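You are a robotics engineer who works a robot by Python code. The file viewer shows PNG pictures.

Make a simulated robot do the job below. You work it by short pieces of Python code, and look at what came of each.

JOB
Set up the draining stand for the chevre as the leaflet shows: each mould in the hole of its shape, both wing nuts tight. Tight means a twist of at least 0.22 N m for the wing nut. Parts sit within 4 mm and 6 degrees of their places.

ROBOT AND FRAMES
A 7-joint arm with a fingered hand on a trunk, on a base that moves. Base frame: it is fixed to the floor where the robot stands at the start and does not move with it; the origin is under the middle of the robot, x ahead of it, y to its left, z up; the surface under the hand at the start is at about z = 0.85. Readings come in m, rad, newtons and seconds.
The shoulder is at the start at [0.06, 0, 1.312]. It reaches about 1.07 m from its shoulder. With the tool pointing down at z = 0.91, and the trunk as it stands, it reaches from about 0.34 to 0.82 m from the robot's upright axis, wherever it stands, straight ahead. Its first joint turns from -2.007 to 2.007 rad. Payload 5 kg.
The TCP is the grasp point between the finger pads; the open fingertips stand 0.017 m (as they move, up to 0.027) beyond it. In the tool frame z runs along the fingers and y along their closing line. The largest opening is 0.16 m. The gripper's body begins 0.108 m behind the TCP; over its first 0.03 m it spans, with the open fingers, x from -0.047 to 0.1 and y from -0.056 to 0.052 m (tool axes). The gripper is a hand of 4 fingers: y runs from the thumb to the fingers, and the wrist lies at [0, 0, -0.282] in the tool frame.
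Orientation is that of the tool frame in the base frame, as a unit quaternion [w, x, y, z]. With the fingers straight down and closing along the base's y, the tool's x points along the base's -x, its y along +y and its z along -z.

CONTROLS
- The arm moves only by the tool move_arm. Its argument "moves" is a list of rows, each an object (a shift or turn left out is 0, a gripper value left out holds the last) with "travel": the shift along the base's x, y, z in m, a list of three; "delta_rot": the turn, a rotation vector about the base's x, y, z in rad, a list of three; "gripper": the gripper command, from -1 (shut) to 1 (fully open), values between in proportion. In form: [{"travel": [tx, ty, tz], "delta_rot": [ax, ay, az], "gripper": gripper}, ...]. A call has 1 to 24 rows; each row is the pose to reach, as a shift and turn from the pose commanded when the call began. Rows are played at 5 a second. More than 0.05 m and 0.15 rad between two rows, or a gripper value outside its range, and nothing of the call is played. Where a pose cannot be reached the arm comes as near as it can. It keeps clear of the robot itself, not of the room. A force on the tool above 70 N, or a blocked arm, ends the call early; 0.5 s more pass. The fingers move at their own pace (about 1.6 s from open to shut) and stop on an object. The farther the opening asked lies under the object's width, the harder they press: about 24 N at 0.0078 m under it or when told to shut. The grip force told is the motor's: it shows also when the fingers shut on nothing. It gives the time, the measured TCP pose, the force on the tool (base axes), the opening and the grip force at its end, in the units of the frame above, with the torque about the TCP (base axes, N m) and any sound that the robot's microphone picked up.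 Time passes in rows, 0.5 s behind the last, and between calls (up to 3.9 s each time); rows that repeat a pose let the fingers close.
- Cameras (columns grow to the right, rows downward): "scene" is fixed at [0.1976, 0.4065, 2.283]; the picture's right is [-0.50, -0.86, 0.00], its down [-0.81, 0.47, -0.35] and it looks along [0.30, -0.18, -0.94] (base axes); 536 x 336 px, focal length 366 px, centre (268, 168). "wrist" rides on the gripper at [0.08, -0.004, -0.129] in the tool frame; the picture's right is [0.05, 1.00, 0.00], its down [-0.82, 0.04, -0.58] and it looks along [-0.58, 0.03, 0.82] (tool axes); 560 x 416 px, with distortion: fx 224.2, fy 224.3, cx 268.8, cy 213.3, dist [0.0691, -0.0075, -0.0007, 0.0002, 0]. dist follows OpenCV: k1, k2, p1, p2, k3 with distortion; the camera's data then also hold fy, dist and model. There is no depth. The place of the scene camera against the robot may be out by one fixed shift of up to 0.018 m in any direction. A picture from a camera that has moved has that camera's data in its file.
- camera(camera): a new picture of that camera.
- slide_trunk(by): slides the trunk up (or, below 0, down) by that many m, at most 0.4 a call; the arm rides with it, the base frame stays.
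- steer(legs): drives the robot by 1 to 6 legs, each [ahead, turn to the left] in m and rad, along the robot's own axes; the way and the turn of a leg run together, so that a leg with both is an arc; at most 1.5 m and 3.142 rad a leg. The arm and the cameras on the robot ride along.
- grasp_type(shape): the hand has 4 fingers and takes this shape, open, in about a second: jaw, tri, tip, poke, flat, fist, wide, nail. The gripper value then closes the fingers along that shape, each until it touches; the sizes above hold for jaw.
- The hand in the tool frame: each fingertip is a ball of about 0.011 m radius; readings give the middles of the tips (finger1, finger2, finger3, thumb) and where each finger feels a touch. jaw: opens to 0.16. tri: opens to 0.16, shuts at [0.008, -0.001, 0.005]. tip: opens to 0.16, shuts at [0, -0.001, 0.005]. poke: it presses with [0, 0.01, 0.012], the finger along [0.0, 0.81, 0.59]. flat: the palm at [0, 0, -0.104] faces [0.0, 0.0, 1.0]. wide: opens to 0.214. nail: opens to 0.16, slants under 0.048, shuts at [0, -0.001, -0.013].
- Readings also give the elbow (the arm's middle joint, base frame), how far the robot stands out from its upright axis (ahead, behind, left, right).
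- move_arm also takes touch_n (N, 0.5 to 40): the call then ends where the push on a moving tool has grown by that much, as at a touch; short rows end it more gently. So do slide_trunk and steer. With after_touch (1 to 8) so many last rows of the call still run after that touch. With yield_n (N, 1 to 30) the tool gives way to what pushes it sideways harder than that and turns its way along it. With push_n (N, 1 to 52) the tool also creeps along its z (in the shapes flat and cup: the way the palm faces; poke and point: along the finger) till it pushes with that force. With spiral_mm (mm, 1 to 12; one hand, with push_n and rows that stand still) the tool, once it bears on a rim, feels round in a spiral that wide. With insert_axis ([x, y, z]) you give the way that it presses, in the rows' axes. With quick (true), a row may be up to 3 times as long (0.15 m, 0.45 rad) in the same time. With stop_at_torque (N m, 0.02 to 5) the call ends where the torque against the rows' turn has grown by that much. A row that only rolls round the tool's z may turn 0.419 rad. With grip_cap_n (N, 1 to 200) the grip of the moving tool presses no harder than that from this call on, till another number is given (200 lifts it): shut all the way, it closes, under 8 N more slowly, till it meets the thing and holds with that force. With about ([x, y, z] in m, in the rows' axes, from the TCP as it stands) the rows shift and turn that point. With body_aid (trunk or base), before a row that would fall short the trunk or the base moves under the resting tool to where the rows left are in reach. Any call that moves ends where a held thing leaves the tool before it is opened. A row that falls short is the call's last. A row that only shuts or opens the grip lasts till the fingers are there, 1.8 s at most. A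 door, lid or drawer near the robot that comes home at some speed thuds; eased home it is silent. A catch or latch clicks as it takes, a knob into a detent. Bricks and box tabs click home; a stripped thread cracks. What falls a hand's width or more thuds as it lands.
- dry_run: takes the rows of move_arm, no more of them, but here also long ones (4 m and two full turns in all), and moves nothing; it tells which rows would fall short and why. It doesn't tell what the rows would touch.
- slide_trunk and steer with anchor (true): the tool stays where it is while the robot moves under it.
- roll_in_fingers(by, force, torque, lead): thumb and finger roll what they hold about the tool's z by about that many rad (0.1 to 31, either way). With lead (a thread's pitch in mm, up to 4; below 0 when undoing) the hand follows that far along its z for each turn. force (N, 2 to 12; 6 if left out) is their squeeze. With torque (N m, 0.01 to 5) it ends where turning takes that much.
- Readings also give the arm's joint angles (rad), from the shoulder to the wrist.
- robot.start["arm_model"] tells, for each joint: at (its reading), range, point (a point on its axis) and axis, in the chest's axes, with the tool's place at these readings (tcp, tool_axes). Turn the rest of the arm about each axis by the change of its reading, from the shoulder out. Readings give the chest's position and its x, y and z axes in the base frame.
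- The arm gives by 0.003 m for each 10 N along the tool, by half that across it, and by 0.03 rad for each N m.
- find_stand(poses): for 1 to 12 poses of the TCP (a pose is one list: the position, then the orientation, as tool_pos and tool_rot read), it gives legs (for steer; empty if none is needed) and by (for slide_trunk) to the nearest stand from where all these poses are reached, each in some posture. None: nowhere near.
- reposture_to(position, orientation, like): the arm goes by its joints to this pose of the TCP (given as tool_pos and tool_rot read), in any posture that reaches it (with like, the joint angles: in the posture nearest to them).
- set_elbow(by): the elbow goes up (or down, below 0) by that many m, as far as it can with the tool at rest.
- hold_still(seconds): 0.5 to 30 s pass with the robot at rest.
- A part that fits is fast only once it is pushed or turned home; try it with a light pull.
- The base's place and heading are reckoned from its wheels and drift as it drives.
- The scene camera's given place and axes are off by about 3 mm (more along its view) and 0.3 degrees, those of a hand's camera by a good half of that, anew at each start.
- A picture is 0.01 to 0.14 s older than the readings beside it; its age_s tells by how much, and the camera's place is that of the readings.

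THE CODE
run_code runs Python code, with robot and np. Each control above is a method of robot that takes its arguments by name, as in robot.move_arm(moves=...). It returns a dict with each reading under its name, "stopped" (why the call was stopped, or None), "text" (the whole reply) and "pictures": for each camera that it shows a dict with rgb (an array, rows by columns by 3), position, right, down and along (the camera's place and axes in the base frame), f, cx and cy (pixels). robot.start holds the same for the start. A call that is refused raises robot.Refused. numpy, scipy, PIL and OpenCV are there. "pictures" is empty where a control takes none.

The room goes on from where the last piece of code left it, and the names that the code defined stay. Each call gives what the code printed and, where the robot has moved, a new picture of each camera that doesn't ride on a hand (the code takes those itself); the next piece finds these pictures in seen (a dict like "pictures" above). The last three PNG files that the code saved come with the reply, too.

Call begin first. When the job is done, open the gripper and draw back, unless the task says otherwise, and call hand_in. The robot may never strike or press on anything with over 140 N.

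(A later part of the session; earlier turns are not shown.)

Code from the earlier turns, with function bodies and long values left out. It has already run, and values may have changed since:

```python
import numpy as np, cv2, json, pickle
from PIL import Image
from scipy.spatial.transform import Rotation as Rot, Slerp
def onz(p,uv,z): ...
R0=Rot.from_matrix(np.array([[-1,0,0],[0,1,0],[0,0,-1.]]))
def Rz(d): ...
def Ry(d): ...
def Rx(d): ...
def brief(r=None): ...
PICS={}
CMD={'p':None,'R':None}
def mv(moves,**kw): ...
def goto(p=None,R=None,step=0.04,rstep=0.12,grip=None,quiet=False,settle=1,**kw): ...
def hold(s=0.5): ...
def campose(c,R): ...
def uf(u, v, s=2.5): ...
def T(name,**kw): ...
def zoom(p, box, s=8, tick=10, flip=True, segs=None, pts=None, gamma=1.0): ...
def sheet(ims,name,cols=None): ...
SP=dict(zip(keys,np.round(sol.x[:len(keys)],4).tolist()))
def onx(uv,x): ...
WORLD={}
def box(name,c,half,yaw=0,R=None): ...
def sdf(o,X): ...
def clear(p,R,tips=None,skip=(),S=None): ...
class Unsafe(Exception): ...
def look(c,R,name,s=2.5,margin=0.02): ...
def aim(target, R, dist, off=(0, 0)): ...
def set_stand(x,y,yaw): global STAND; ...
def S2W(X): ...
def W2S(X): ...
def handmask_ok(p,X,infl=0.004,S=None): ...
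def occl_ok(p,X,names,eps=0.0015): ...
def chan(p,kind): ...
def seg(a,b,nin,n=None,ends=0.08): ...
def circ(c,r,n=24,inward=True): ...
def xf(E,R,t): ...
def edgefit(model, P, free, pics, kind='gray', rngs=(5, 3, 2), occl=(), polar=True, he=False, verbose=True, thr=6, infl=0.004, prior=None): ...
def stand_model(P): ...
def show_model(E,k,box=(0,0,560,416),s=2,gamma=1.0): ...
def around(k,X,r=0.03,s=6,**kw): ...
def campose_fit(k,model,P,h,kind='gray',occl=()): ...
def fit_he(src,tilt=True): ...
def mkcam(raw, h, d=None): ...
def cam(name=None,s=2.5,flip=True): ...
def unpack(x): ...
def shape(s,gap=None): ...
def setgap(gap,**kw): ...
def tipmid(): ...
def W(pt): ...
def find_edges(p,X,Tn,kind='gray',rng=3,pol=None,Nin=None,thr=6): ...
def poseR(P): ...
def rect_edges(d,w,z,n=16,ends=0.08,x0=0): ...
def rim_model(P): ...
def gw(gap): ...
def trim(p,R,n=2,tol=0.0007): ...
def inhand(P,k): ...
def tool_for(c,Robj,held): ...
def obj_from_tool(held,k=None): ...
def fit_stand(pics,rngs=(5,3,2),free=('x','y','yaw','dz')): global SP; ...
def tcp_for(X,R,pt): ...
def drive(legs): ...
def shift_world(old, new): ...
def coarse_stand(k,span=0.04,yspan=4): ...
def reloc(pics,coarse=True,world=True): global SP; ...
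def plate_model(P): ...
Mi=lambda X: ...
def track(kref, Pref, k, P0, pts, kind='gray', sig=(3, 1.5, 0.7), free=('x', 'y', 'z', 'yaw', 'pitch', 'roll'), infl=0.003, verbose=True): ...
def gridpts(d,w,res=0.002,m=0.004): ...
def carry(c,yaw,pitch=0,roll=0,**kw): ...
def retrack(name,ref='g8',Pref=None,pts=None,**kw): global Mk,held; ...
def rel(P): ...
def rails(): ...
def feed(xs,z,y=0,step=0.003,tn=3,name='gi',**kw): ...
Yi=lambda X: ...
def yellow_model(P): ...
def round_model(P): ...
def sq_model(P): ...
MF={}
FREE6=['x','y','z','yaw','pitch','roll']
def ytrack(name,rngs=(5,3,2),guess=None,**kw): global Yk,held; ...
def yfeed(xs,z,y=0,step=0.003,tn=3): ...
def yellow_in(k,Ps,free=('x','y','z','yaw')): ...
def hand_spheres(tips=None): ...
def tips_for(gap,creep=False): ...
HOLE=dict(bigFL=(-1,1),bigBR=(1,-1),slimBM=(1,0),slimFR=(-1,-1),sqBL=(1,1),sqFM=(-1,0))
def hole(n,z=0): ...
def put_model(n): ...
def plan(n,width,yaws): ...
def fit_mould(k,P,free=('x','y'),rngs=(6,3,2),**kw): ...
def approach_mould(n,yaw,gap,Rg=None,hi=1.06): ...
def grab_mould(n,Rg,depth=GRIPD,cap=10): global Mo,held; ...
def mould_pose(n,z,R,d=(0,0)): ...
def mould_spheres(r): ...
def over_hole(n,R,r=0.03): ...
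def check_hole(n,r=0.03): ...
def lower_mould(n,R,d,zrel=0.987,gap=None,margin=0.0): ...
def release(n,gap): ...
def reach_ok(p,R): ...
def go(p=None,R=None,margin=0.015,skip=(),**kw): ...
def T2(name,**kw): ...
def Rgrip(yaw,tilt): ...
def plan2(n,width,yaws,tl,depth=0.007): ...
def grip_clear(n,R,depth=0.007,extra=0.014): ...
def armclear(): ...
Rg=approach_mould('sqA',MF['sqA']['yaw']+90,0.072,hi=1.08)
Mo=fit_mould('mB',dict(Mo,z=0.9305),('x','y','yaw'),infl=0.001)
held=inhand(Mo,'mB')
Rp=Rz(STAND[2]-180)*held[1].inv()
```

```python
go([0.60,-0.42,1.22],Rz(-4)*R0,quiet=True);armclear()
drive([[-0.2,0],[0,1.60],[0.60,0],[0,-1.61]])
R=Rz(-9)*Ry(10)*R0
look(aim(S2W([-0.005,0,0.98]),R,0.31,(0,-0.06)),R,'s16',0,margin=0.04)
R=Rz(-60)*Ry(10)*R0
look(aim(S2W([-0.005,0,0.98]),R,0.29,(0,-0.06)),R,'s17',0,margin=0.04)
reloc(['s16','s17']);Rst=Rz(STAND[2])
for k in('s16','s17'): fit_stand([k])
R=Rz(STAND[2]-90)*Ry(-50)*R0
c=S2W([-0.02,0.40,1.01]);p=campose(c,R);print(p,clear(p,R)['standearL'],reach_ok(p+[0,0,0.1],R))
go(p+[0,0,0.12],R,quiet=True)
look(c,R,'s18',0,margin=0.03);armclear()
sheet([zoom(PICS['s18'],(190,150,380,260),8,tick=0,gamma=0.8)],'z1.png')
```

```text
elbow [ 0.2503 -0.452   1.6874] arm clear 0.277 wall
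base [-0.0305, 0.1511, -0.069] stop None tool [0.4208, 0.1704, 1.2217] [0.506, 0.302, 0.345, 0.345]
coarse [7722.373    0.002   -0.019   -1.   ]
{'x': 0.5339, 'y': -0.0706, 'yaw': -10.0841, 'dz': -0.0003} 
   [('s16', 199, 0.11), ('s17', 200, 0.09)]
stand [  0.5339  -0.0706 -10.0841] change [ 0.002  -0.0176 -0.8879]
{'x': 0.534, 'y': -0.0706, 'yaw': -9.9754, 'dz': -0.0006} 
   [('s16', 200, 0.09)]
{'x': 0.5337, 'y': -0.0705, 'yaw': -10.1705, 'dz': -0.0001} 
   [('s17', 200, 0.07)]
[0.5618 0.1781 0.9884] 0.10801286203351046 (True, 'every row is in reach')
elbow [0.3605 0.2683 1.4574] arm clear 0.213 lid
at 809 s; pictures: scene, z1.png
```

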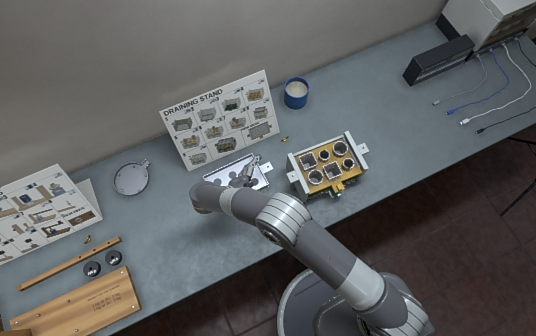

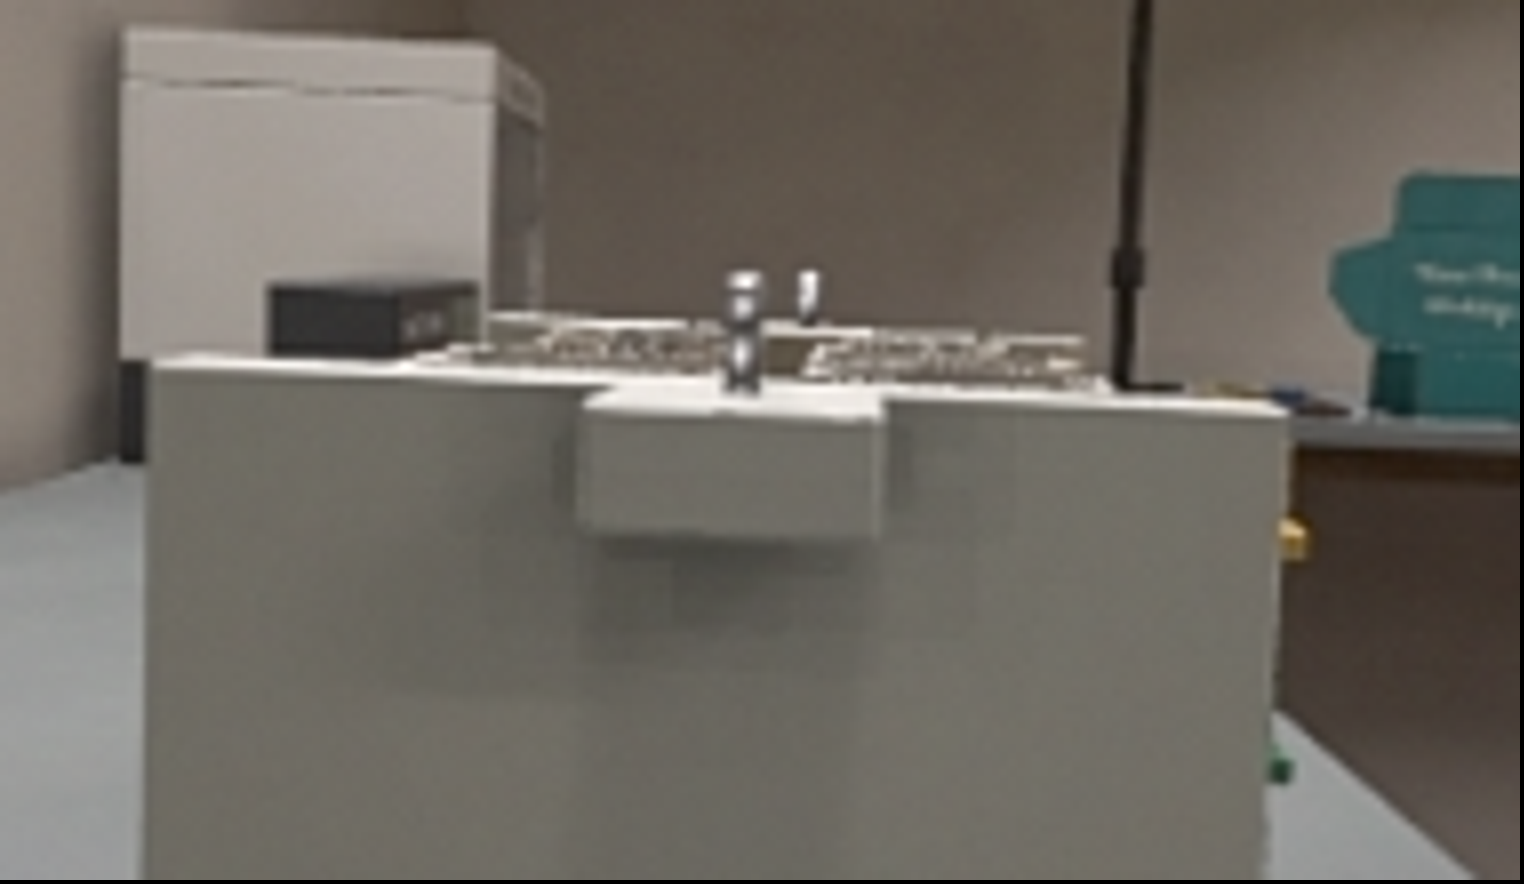

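```python
look(S2W([-0.02,0.36,0.9915]),R,'s19',0,margin=0.03)
sheet([zoom(PICS['s19'],(180,160,390,230),7,tick=0,gamma=0.8)],'z1.png')
go(CMD['p']+[0,0.03,0.10],quiet=True)
lc=WORLD['lid'][1];print(lc)
R=Rz(-8)*Ry(5)*R0
go([0.58,0.25,1.10],R,quiet=True)
look(aim([lc[0]-0.01,lc[1],0.86],R,0.27,(0,-0.05)),R,'l1',2.5,margin=0.03)
R=Rz(-95)*Ry(8)*R0
go([0.62,0.27,1.08],quiet=True)
look(aim([lc[0]-0.02,lc[1],0.86],R,0.30,(0,-0.06)),R,'l2',2.5,margin=0.025)
```

```text
[0.6909 0.2521 0.867 ]
at 822 s; pictures: scene, z1.png, l1.png, l2.png
```

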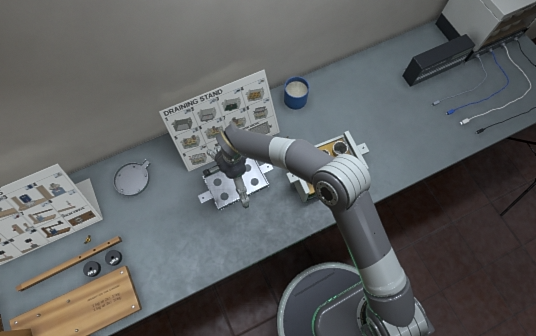

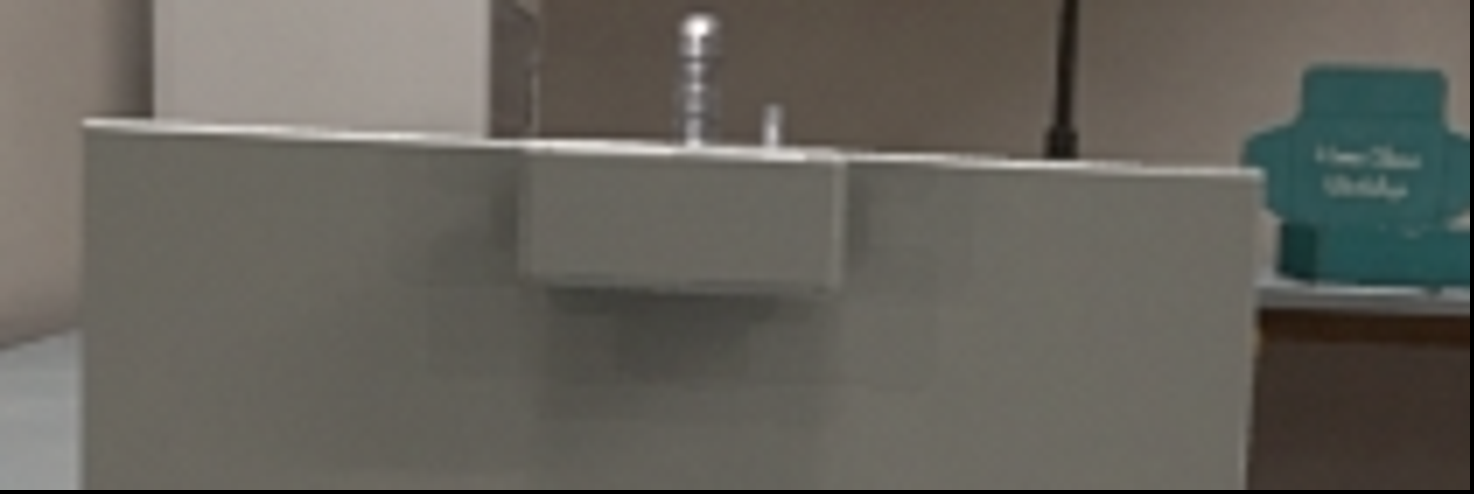

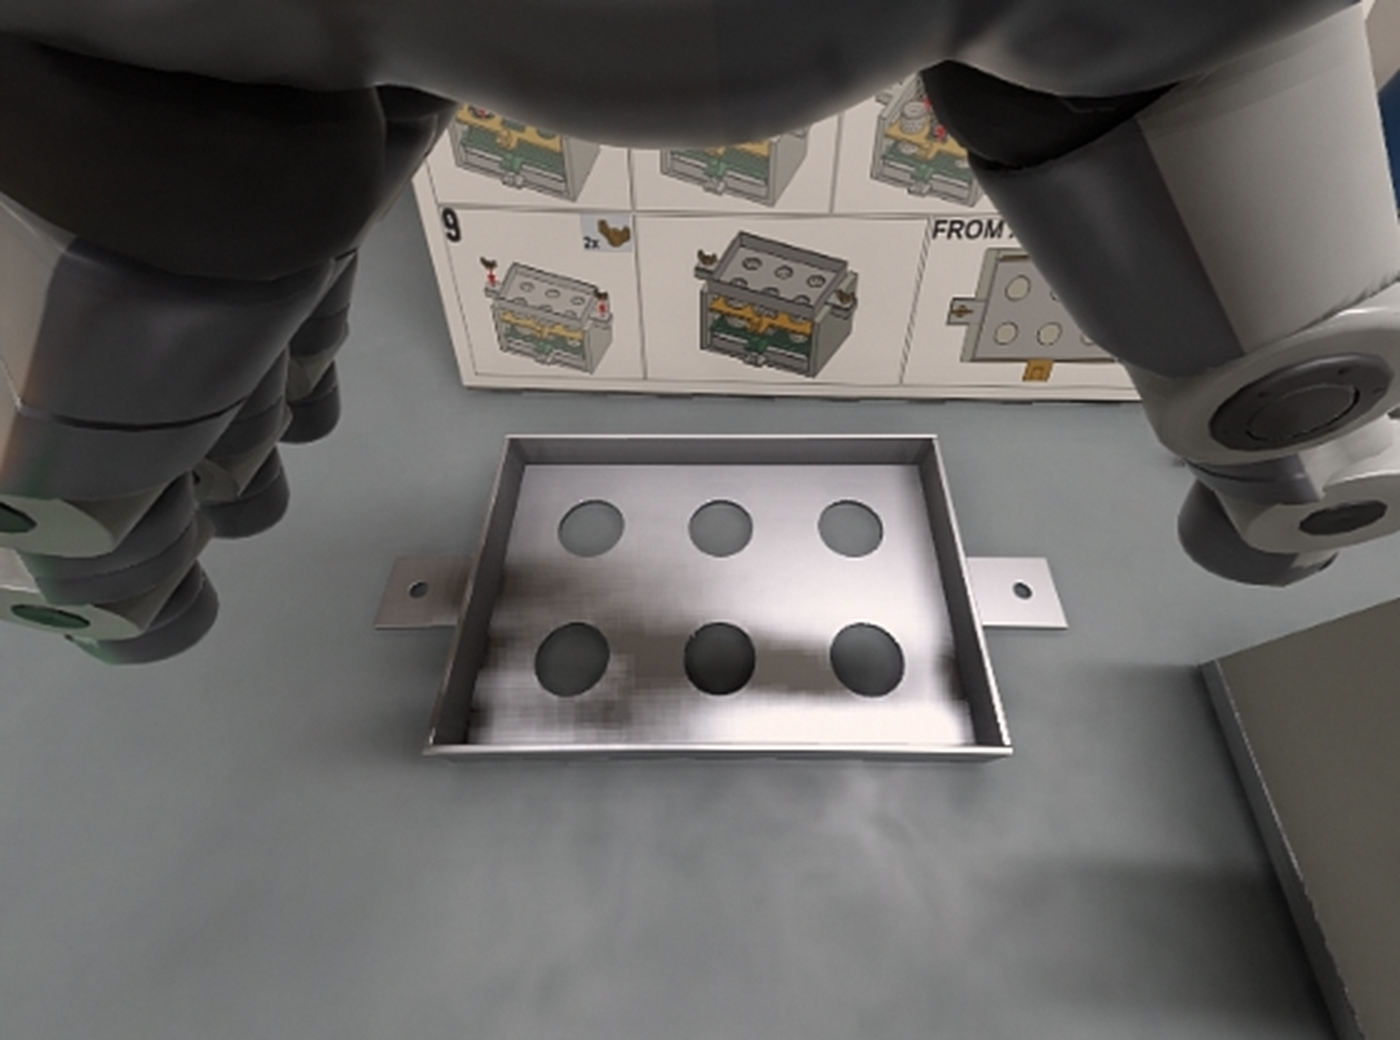

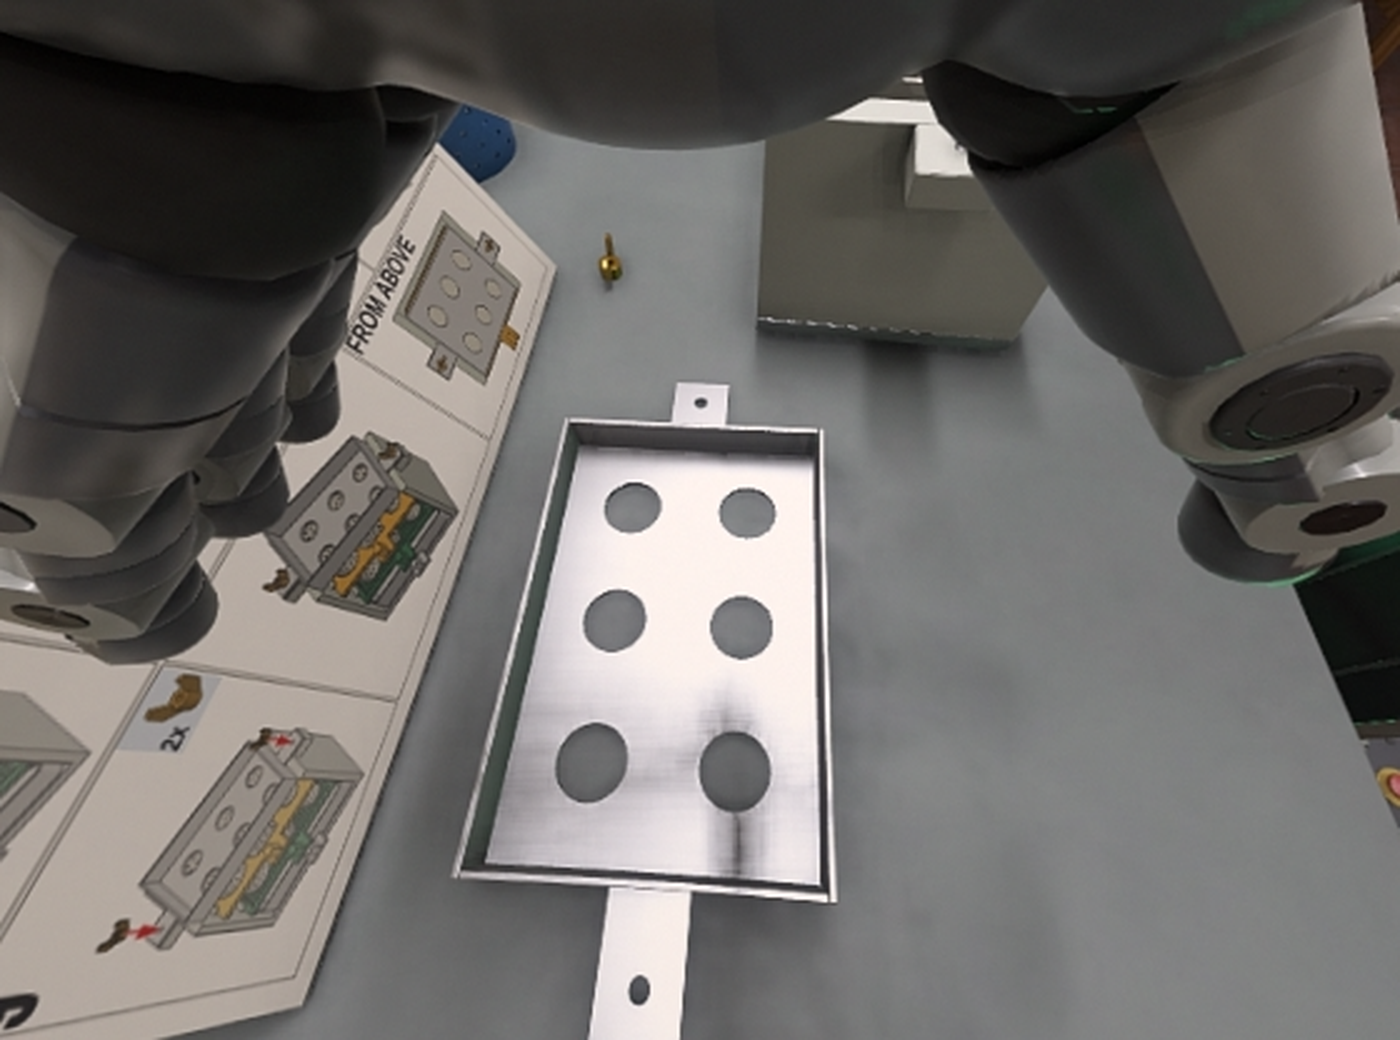

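```python
hL=T('holeL',l1=(418,590),l2=(639,990));hR=T('holeR',l1=(1022,590),l2=(700,403));print(np.linalg.norm(hL-hR))
c1=T('FL',l1=(425,753),l2=(835,902));c2=T('BL',l1=(506,436),l2=(454,876));c3=T('BR',l1=(937,436),l2=(567,419));c4=T('FR',l1=(1012,752),l2=(823,430))
print(np.linalg.norm(c1-c2),np.linalg.norm(c2-c3),np.linalg.norm(c3-c4),np.linalg.norm(c4-c1))
def lid_model(P):
    o=type('o',(),P);L=[]
    for i in(1,-1):
        for j in(1,0,-1): L.append(circ([i*o.hx,j*o.hy,0],o.r,24,inward=False))
    for s in(1,-1):
        L.append(circ([0,s*o.sy,0],o.rh,16,inward=False))
        L+=[seg([o.ew,s*0.125,0],[o.ew,s*o.ey,0],[-1,0,0],8),seg([-o.ew,s*0.125,0],[-o.ew,s*o.ey,0],[1,0,0],8),seg([-o.ew,s*o.ey,0],[o.ew,s*o.ey,0],[0,-s,0],8)]
    return xf(np.vstack(L),poseR(P),[o.x,o.y,o.z])
c=(hL+hR)/2;d=hL-hR
LP=dict(x=c[0],y=c[1],z=c[2],yaw=np.degrees(np.arctan2(-d[0],d[1])),hx=0.034,hy=0.068,r=0.016,sy=0.1475,rh=0.0045,ew=0.018,ey=0.166,pitch=0,roll=0)
LP=edgefit(lid_model,LP,['x','y','z','yaw','hx','hy','r','sy','rh','ew','ey'],['l1','l2'],polar=False,rngs=(4,2.5,1.5))
LR=edgefit(rim_model,dict(x=LP['x'],y=LP['y'],z=0.881,yaw=LP['yaw'],d=0.149,w=0.221),['x','y','z','yaw','d','w'],['l1','l2'],kind='ridge',rngs=(4,2))
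sheet([show_model(np.vstack([lid_model(LP),rim_model(LR)]),'l1',s=5,box=(140,160,440,315))],'z1.png')
print('leaflet foot',onz(PICS['l1'],uf(465,388),0.85),onz(PICS['l2'],uf(557,268),0.85),WORLD['leaflet'][1])
```

```text
holeL [0.7076 0.3987 0.8535] [[-0.6, 0.5], [-0.5, -0.7]]
holeR [0.6798 0.1027 0.8504] [[-0.1, 0.1], [-0.0, -0.1]]
0.29735548547046564
FL [0.6287 0.3707 0.8771] [[-0.6, 0.6], [-0.5, -0.5]]
BL [0.7791 0.3558 0.8786] [[-0.4, 0.4], [-0.4, -0.6]]
BR [0.7586 0.1307 0.8757] [[0.1, -0.1], [0.0, 0.1]]
FR [0.607  0.1467 0.8781] [[0.0, -0.0], [0.0, 0.0]]
0.15113751257761188 0.22604272187538155 0.15241345563846545 0.225033582485448
{'x': 0.6937, 'y': 0.2514, 'z': 0.8525, 'yaw': -5.6556, 'hx': 0.0344, 'hy': 0.0685, 'r': 0.017, 'sy': 0.148, 'rh': 0.0041, 'ew': 0.0178, 'ey': 0.1641} 
   [('l1', 215, 0.23), ('l2', 213, 0.25)]
{'x': 0.6936, 'y': 0.2511, 'z': 0.8778, 'yaw': -5.5703, 'd': 0.151, 'w': 0.2227} 
   [('l1', 91, 0.18), ('l2', 94, 0.3)]
leaflet foot [0.8405 0.3961 0.85  ] [ 0.7864 -0.0286  0.85  ] [0.8949 0.1623 0.9729]
at 822 s; pictures: z1.png
```

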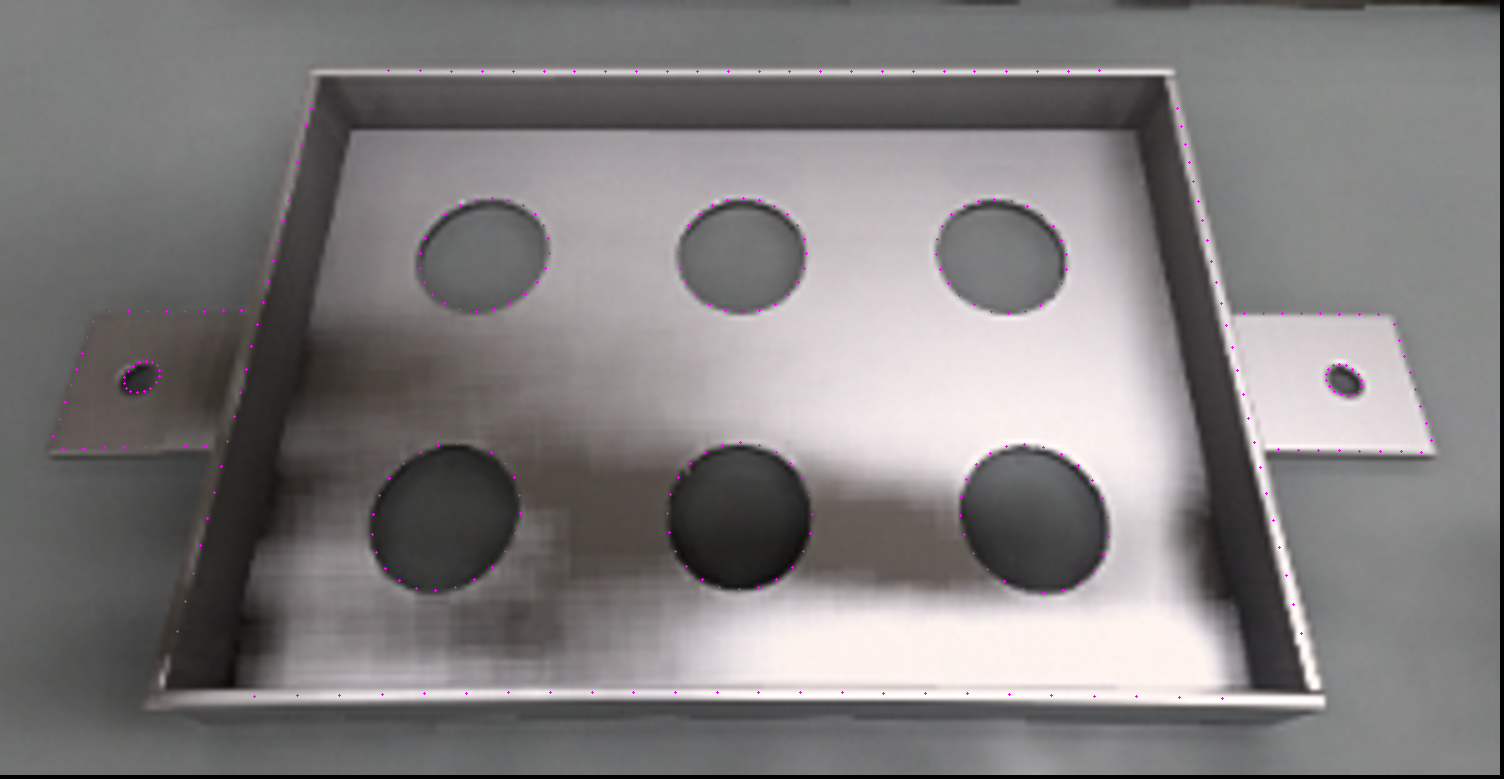

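```python
LP.update(hx=0.034,hy=0.068,r=0.0168,sy=0.1475,ey=0.1637,z=0.853)
LP=edgefit(lid_model,LP,['x','y','yaw'],['l1','l2'],polar=False,rngs=(2.5,1.5))
box('lid',[LP['x'],LP['y'],0.864],[0.0763,0.112,0.014],LP['yaw'])
Rg=Rz(LP['yaw']-90)*R0
go([LP['x']-0.02,LP['y'],1.03],Rg,quiet=True)
r=mv([{'gripper':gw(0.167)}]*3,grip_cap_n=200);print(r['finger_gap'],r['fingertips'])
a=np.array([LP['x'],LP['y'],0.905]);go(a,Rg,step=0.02,margin=0.004,quiet=True);trim(a,Rg)
cam('l3',0);L3=edgefit(lid_model,LP,['x','y','yaw'],['l3'],polar=False,rngs=(3,1.5))
a=np.array([L3['x'],L3['y'],0.8735]);print(sorted(clear(a,Rg).items(),key=lambda x:x[1])[:4])
r=goto(a,Rg,step=0.004,touch_n=3);print(trim(a,Rg))
r=mv([{'gripper':-1}]*4);brief();print(r['fingertips'])
def ltrack(name,guess=None,rngs=(4,2.5,1.5),free=FREE6):
    global held,Lk
    hold(0.5);cam(name,0)
    Lk=edgefit(lid_model,dict(Lk,**(guess or obj_from_tool(held))),free,[name],polar=False,rngs=rngs,infl=0.002)
    held=inhand(Lk,name);print('held',held[0],held[1].as_euler('ZYX',degrees=True))
Lk=dict(L3);ltrack('l4',guess=L3)
goto(CMD['p']+[0,0,0.018],step=0.003);ltrack('l5');brief()
sheet([show_model(lid_model(Lk),'l5',s=2)],'z1.png')
```

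```text
{'x': 0.6936, 'y': 0.2515, 'yaw': -5.6711} 
   [('l1', 214, 0.31), ('l2', 213, 0.29)]
0.1628 [[0.0301, 0.0929, 0.005], [-0.0001, 0.0936, 0.0049], [-0.0298, 0.0921, 0.0049], [-0.0005, -0.0941, 0.0029]]
{'x': 0.6948, 'y': 0.2506, 'yaw': -5.5383} 
   [('l3', 164, 0.47)]
[('lid', 0.0034113882683463985), ('table', 0.005000000000000138), ('leaflet', 0.015830523760340963), ('standearL', 0.13482661986092773)]
t 830.9 pos [0.6955, 0.251, 0.8747] zyx [-95.8  -0.    0.2] F [0.2, 0.1, -0.8] M [-0.01, 0.01, -0.02] gap 0.1644 gf 0.0 stop None {}
[-0.0004  0.      0.0002]
t 835.0 pos [0.6947, 0.2505, 0.8734] zyx [-95.8   0.3   0. ] F [-0.3, -1.5, 0.5] M [-0.06, -0.09, -0.2] gap 0.1498 gf 23.8 stop None {'touch': [[0.0304, 0.075, 0.001], [0.0003, 0.0755, 0.0031], [-0.031, 0.0752, 0.0031], [0.0001, -0.0778, -0.0066]]}
[[0.0299, 0.0832, 0.0069], [0.0, 0.0827, 0.006], [-0.0302, 0.0831, 0.0057], [-0.0001, -0.0883, 0.0043]]
{'x': 0.6936, 'y': 0.2519, 'z': 0.8559, 'yaw': -5.9784, 'pitch': 0.0428, 'roll': 0.2873} 
   [('l4', 158, 0.14)]
held [ 0.0013 -0.0011  0.0175] [  90.2253    0.2807 -179.6952]
t 837.2 pos [0.6962, 0.2511, 0.8911] zyx [-95.6   0.2   0.1] F [0.0, -0.3, -4.2] M [0.0, 0.02, 0.01] gap 0.1496 gf 23.7 stop None {'touch': [[0.03, 0.0741, 0.0008], [-0.0004, 0.0753, 0.0026], [-0.0301, 0.0749, 0.0041], [0.0005, -0.077, -0.0075]]}
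{'x': 0.6952, 'y': 0.2517, 'z': 0.873, 'yaw': -5.8134, 'pitch': -0.096, 'roll': 0.425} 
   [('l5', 158, 0.14)]
held [ 0.0009 -0.0012  0.0179] [  90.1372    0.2579 -179.5666]
t 837.7 pos [0.6964, 0.2507, 0.8908] zyx [-95.7   0.2   0. ] F [1.2, -0.6, -4.2] M [0.0, 0.03, 0.02] gap 0.1496 gf 23.8 stop None {'touch': [[0.0304, 0.0745, 0.0009], [0.0008, 0.0762, 0.0025], [-0.0297, 0.0749, 0.0032], [-0.0009, -0.0765, -0.0063]]}
at 838 s; pictures: scene, z1.png
```

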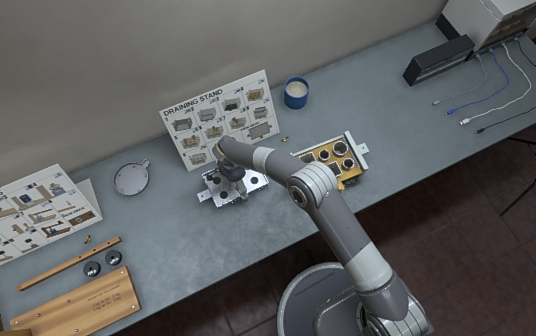

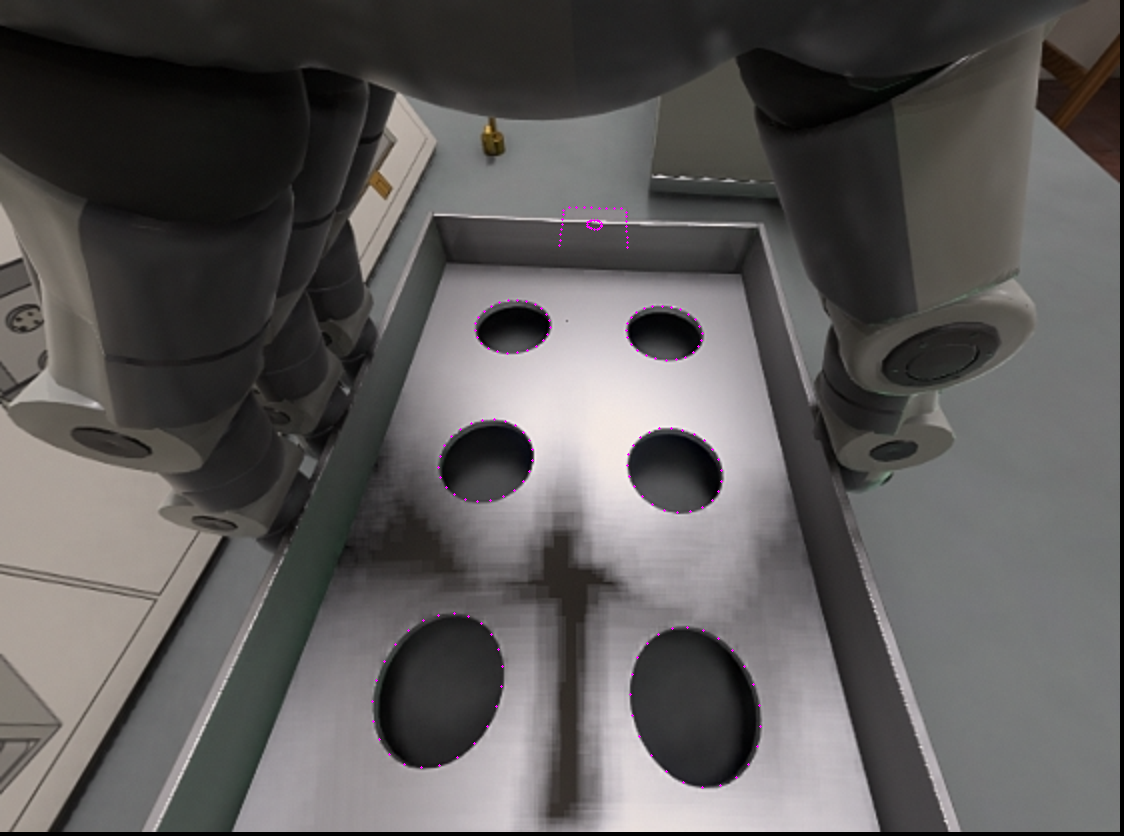

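```python
def lidholes(P):
    o=type('o',(),P)
    return xf(np.vstack([circ([i*o.hx,j*o.hy,0],o.r,32,inward=False) for i in(1,-1) for j in(1,0,-1)]),poseR(P),[o.x,o.y,o.z])
def lidrim(P): return xf(rect_edges(P['d'],P['w'],P['h'],30),poseR(P),[P['x'],P['y'],P['z']])
LP.update(d=0.1505,w=0.2222,h=0.025)
for k in('l1','l2','l3'):
    print(k);a=edgefit(lidholes,LP,['x','y','yaw','hx','hy','r'],[k],rngs=(3,1.5));b=edgefit(lidrim,dict(LP,x=a['x'],y=a['y'],yaw=a['yaw']),['d','w','h'],[k],kind='ridge',rngs=(4,2))
for k,G_ in(('l4',dict(LP,x=0.6936,y=0.2519,z=0.854,yaw=-5.98)),('l5',dict(LP,**{f:Lk[f] for f in FREE6}))):
    a=edgefit(lidholes,dict(G_,hx=0.0342,hy=0.0683),FREE6+['r'],[k],rngs=(3,1.5));print(inhand(a,k)[0])
    b=edgefit(lidrim,a,['d','w','h'],[k],kind='ridge',rngs=(4,2),infl=0.001)
```

```text
l1
{'x': 0.6932, 'y': 0.2518, 'yaw': -5.5581, 'hx': 0.0343, 'hy': 0.0686, 'r': 0.017} 
   [('l1', 192, 0.06)]
{'d': 0.1506, 'w': 0.223, 'h': 0.0255} 
   [('l1', 114, 0.01)]
l2
{'x': 0.694, 'y': 0.2511, 'yaw': -5.5788, 'hx': 0.0343, 'hy': 0.0685, 'r': 0.017} 
   [('l2', 192, 0.06)]
{'d': 0.1498, 'w': 0.2223, 'h': 0.0259} 
   [('l2', 118, 0.02)]
l3
{'x': 0.6948, 'y': 0.2507, 'yaw': -5.4838, 'hx': 0.0345, 'hy': 0.0689, 'r': 0.0172} 
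   [('l3', 192, 0.08)]
{'d': 0.1544, 'w': 0.2347, 'h': 0.0214} 
   [('l3', 87, 0.23)]
{'x': 0.6936, 'y': 0.2514, 'z': 0.855, 'yaw': -5.9793, 'pitch': 0.0688, 'roll': 0.1214, 'r': 0.017} 
   [('l4', 192, 0.07)]
[ 0.0008 -0.0011  0.0185]
{'d': 0.151, 'w': 0.2286, 'h': 0.0237} 
   [('l4', 74, 0.21)]
{'x': 0.6952, 'y': 0.2513, 'z': 0.8721, 'yaw': -5.8228, 'pitch': -0.0703, 'roll': 0.2117, 'r': 0.017} 
   [('l5', 191, 0.08)]
[ 0.0005 -0.0012  0.0187]
{'d': 0.1492, 'w': 0.2239, 'h': 0.0251} 
   [('l5', 71, 0.19)]
at 838 s; pictures: none, as the robot has not moved
```

```python
LP.update(hx=0.0341,hy=0.0682,r=0.017);Lk.update(hx=0.0341,hy=0.0682,r=0.017,d=0.1497,w=0.2215,h=0.0248)
def ltrack(name,guess=None,rngs=(3,1.5),free=FREE6,polar=True):
    global held,Lk
    hold(0.5);cam(name,0)
    Lk=edgefit(lidholes,dict(Lk,**(guess or obj_from_tool(held))),free,[name],rngs=rngs,infl=0.002,polar=polar)
    held=inhand(Lk,name);print('held',held[0],held[1].as_euler('ZYX',degrees=True))
del WORLD['lid']
ltrack('l6')
carry([0.68,0.26,1.045],Lk['yaw'],step=0.015,quiet=True,margin=0.008)
carry(S2W([-0.005,0.13,1.045]),STAND[2],step=0.015,quiet=True)
p,R=tool_for(S2W([-0.005,0.11,1.028]),Rst,held);go(p,R,step=0.01,margin=0.008);trim(p,R)
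ltrack('l7');rel(Lk)
sheet([show_model(np.vstack([lidholes(Lk),stand_model(SP)]),'l7',s=2)],'z1.png')
sheet([zoom(PICS['l7'],(200,60,400,140),7,tick=0,pts=[S2W([-0.005,-0.1475,z]) for z in(0.991,1.0085)])],'z2.png')
```

```text
{'x': 0.695, 'y': 0.2516, 'z': 0.8721, 'yaw': -5.8354, 'pitch': -0.0544, 'roll': 0.575} 
   [('l6', 192, 0.09)]
held [ 0.0007 -0.0013  0.0186] [  90.1592    0.2163 -179.4165]
t 845.9 pos [0.5511, 0.0365, 1.0458] zyx [-99.8   0.6  -0.5] F [0.0, 0.7, -4.8] M [0.0, -0.01, 0.0] gap 0.1502 gf 24.2 stop None {'touch': [[0.0302, 0.0739, 0.001], [0.0, 0.074, 0.0031], [-0.0299, 0.0742, 0.0031], [-0.0003, -0.0776, -0.006]]}
{'x': 0.5481, 'y': 0.0391, 'z': 1.0278, 'yaw': -10.5479, 'pitch': 0.1592, 'roll': 0.3777} 
   [('l7', 188, 0.06)]
held [ 0.0014 -0.0018  0.0191] [  90.247     0.1482 -179.4305]
in stand frame [-0.0052  0.1105  1.0278] yaw -0.46 pitch 0.16 roll 0.38
at 849 s; pictures: scene, z1.png, z2.png
```

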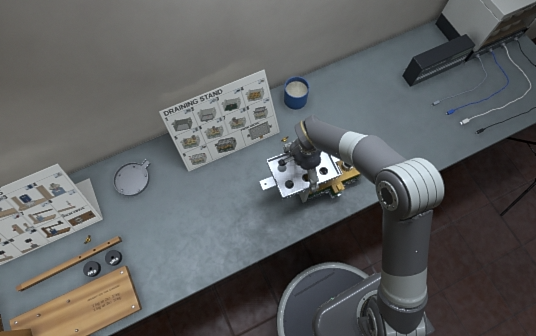

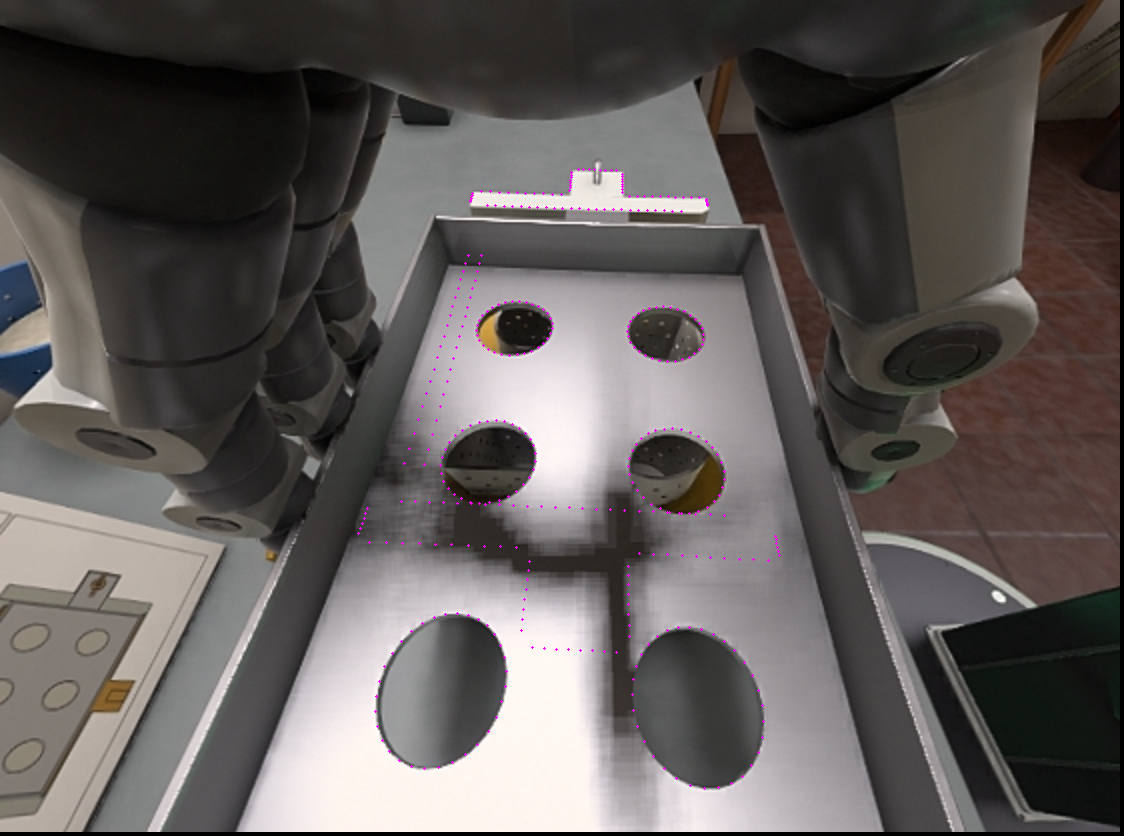

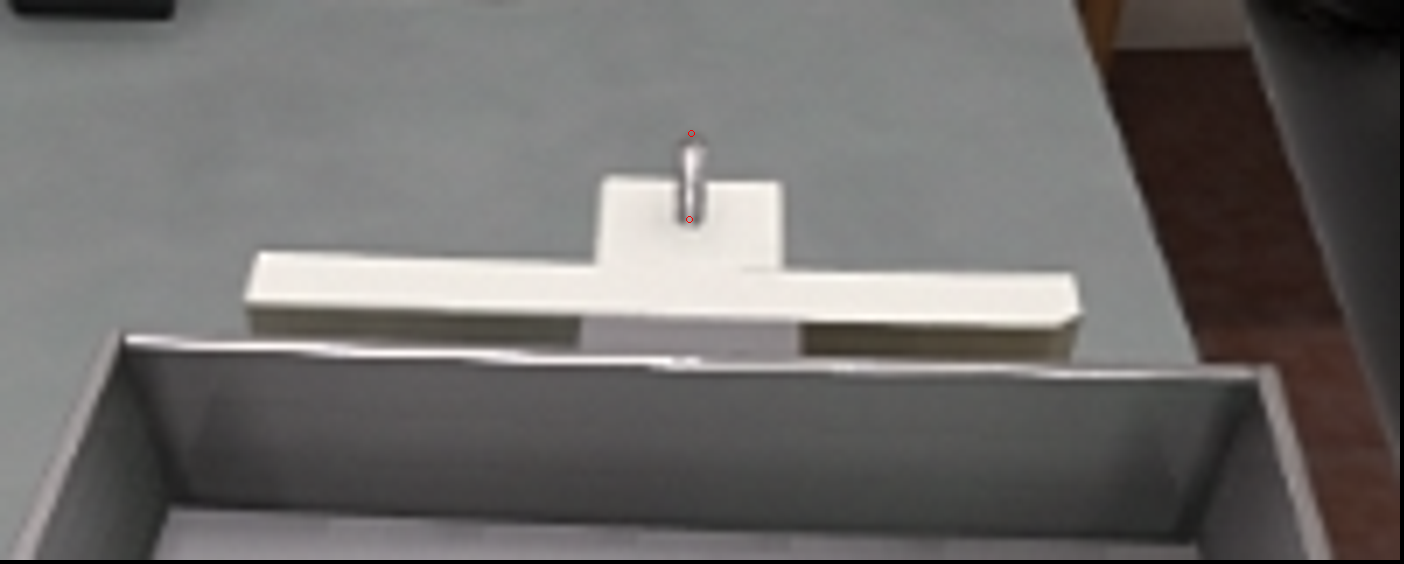

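```python
def nudge(dp,drot=None,about=None,n=2):
    # small relative move of the tool, turning about a point
    G=Rot.from_rotvec([0,0,0]) if drot is None else drot
    p0=CMD['p'];c=p0 if about is None else np.array(about)
    p=G.apply(p0-c)+c+np.array(dp,float)
    return mv([{'travel':(p-p0).tolist(),'delta_rot':G.as_rotvec().tolist()}]*n)
def ear(P,s): return np.array([P['x'],P['y'],P['z']])+poseR(P).apply([0,s*0.1475,0])
def ears(P): return [np.round((W2S(ear(P,s))-[-0.005,s*0.1475,0])*1000,1) for s in(-1,1)]
def lservo(c,Robj,n=3,gain=0.8):
    for i in range(n):
        ltrack('l8');cur=np.array([Lk['x'],Lk['y'],Lk['z']]);G=Robj*poseR(Lk).inv();print('  ears R,L mm',ears(Lk))
        if np.abs(c-cur).max()<0.0005 and G.magnitude()<0.003: return
        nudge((c-cur)*gain,Rot.from_rotvec(G.as_rotvec()*gain),cur)
    ltrack('l8');print('  ears R,L mm',ears(Lk))
Rt=Rst*Rx(2.5);c=S2W([-0.005,0,1.0215])
p,R=tool_for(c+[0,0,0.008],Rt,held);go(p,R,step=0.012,quiet=True)
p,R=tool_for(c,Rt,held);go(p,R,step=0.004,quiet=True)
lservo(c,Rt)
def FM(s=1.0):
    r=hold(s);return Rst.inv().apply(r['force']),Rst.inv().apply(r['moment'])
F0,M0=FM(1.5);print(F0,M0)
def step_down(n,dz=0.0015,lim=0.16):
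    for i in range(n):
        nudge([0,0,-dz]);F,M=FM(0.6);o=obj_from_tool(held)
        print('ears',ears(o),'dF',np.round(F-F0,1),'dM',np.round(M-M0,2))
        if abs(M[0]-M0[0])>lim or F[2]-F0[2]>2.5: return False
    return True
print(step_down(7))
ltrack('l9');print(ears(Lk))
sheet([zoom(PICS['l9'],(200,60,400,140),7,tick=0,pts=[S2W([-0.005,-0.1475,1.0085]),ear(Lk,-1)])],'z2.png')
```

```text
{'x': 0.5282, 'y': -0.0701, 'z': 1.0217, 'yaw': -10.3849, 'pitch': -0.1261, 'roll': 2.2185} 
   [('l8', 185, 0.07)]
held [ 0.0015 -0.0019  0.0192] [  90.1536    0.1285 -179.5721]
  ears R,L mm [array([  -1.4,   -0.5, 1016. ]), array([   0.1,   -0.7, 1027.4])]
{'x': 0.5286, 'y': -0.0702, 'z': 1.021, 'yaw': -9.9171, 'pitch': 0.1055, 'roll': 2.6656} 
   [('l8', 185, 0.08)]
held [ 0.001  -0.0024  0.0189] [  90.2621    0.0958 -179.5943]
  ears R,L mm [array([   0.2,   -0.4, 1014.1]), array([  -0.6,   -0.7, 1027.8])]
{'x': 0.5291, 'y': -0.0689, 'z': 1.0213, 'yaw': -9.8626, 'pitch': 0.0439, 'roll': 2.7014} 
   [('l8', 186, 0.07)]
held [ 0.0009 -0.0019  0.0188] [  90.2067    0.0816 -179.6464]
  ears R,L mm [array([   0.6,    1. , 1014.3]), array([  -0.5,    0.6, 1028.2])]
{'x': 0.5296, 'y': -0.0707, 'z': 1.022, 'yaw': -9.9125, 'pitch': 0.0399, 'roll': 2.6988} 
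   [('l8', 185, 0.08)]
held [ 0.0007 -0.0019  0.0184] [  90.2563    0.0876 -179.6489]
  ears R,L mm [array([   1.3,   -0.7, 1015. ]), array([   0.4,   -1.1, 1028.9])]
[ 1.234  -0.0853 -3.9   ] [ 0.0214 -0.0063 -0.04  ]
ears [array([   0.9,    0.6, 1014.7]), array([   0.1,    0.3, 1028.6])] dF [-2.  -0.4 -0.5] dM [-0.01 -0.03 -0.01]
ears [array([   1.4,    1.3, 1013.1]), array([   0.5,    1. , 1027. ])] dF [-1.3  0.3 -1. ] dM [-0.02  0.01  0.05]
ears [array([   0.9,    1. , 1011.5]), array([  -0. ,    0.7, 1025.4])] dF [-0.7  0.2 -0.1] dM [-0.03 -0.04  0.07]
ears [array([   0.7,   -0. , 1010.5]), array([  -0.1,   -0.3, 1024.4])] dF [-1.   0.  -0.2] dM [-0.    0.01  0.02]
ears [array([   0.9,   -0.1, 1007.9]), array([  -0. ,   -0.4, 1021.8])] dF [-1.   0.1 -0.5] dM [-0.04 -0.03  0.05]
ears [array([   1. ,   -0.2, 1006.8]), array([   0.1,   -0.5, 1020.7])] dF [-1.4  0.3  0. ] dM [-0.02  0.01  0.03]
ears [array([   0.6,    0.4, 1006.8]), array([  -0.3,    0. , 1020.7])] dF [-1.8  0.7 -1.2] dM [-0.05 -0.01  0.05]
True
{'x': 0.5288, 'y': -0.0692, 'z': 1.0133, 'yaw': -9.9042, 'pitch': 0.1221, 'roll': 2.8378} 
   [('l9', 185, 0.07)]
held [ 0.001  -0.0023  0.0189] [  90.2515    0.0052 -179.51  ]
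[array([   0.2,    0.7, 1006. ]), array([  -0.7,    0.3, 1020.6])]
at 867 s; pictures: scene, z2.png
```

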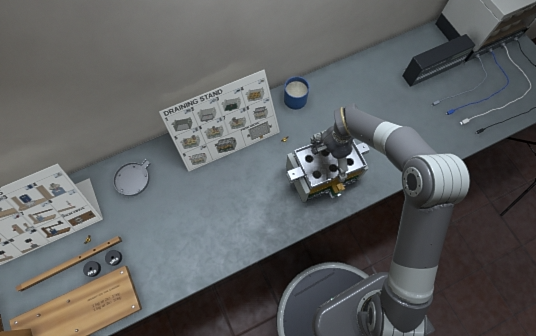

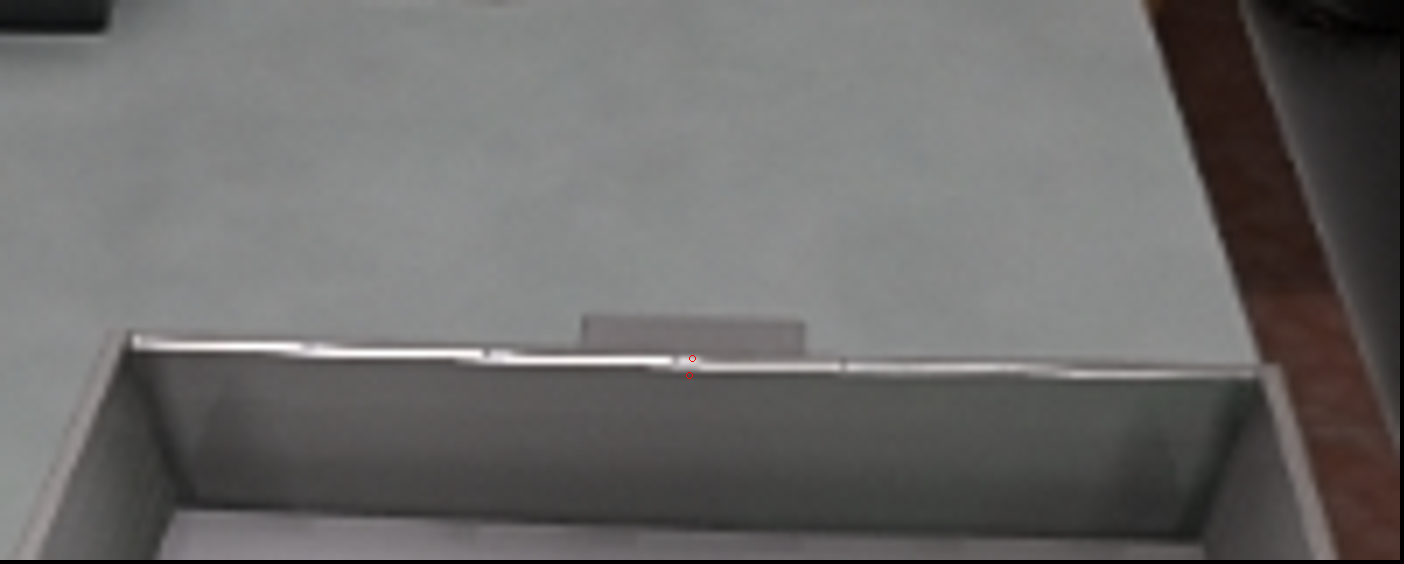

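```python
F0=np.array([0,0,-4.3]);M0=np.array([0,-0.01,0])
ok=step_down(3)
for i in range(7):
    if not ok: break
    o=obj_from_tool(held)
    nudge([0,0,0],Rot.from_rotvec(Rst.apply([-0.0065,0,0])),ear(o,-1));F,M=FM(0.6);o=obj_from_tool(held)
    print('ears',ears(o),'dF',np.round(F-F0,1),'dM',np.round(M-M0,2))
    if abs(M[0]-M0[0])>0.16: ok=False
ltrack('l9');print(ok,ears(Lk))
sheet([zoom(PICS['l9'],(200,60,400,140),7,tick=0,pts=[S2W([-0.005,-0.1475,1.0085]),ear(Lk,-1)])],'z2.png')
```

```text
ears [array([   0.5,   -0.3, 1003.5]), array([  -0.4,   -0.7, 1018.1])] dF [ 0.1 -0.3  0.2] dM [ 0.01 -0.01  0.02]
ears [array([   1.1,   -0.7, 1001. ]), array([   0.2,   -1.1, 1015.6])] dF [-0.2 -0.1  0.5] dM [ 0.01 -0.01  0.  ]
ears [array([   0.8,   -0.1, 1000. ]), array([  -0.1,   -0.4, 1014.6])] dF [-0.3  0.4  0. ] dM [-0.03  0.01 -0.05]
ears [array([  -1.5,   -1.3, 1000.5]), array([   1.4,   -1.5, 1011. ])] dF [-0.4  0.  -0.4] dM [0.01 0.02 0.01]
ears [array([  -1.6,    0.4, 1001.1]), array([   1.3,    0.3, 1009.4])] dF [ 0.2 -0.2 -0.4] dM [-0.01 -0.    0.  ]
ears [array([  -1.6,   -0.4, 1000.2]), array([   1.2,   -0.6, 1008.5])] dF [-0.  -0.5 -0.7] dM [ 0.01 -0.04  0.  ]
ears [array([  -1.9,   -0.3, 1000.4]), array([  -0.4,   -0.3, 1005.6])] dF [-0.2  0.1 -0.8] dM [-0.   -0.02 -0.03]
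ears [array([ -1.5,  -1.6, 999.5]), array([   0.1,   -1.7, 1002.4])] dF [ 0.5  1.4 -0.4] dM [0.01 0.03 0.07]
ears [array([ -2.2,  -1.4, 999.1]), array([  -0.2,   -1.4, 1001.6])] dF [-0.3 -0.1 -0.3] dM [ 0.04 -0.03  0.02]
ears [array([  -1.2,   -0.5, 1001.2]), array([   0.4,   -0.5, 1000.7])] dF [ 0.3 -0.4 -1.6] dM [0.   0.   0.02]
{'x': 0.5288, 'y': -0.0695, 'z': 1.001, 'yaw': -10.3428, 'pitch': 0.0944, 'roll': 0.0927} 
   [('l9', 192, 0.08)]
held [ 0.0017 -0.0021  0.0188] [  90.2033    0.0955 -179.3203]
True [array([  -0.8,    0.2, 1000.8]), array([   0.5,    0.2, 1001.3])]
at 879 s; pictures: scene, z2.png
```

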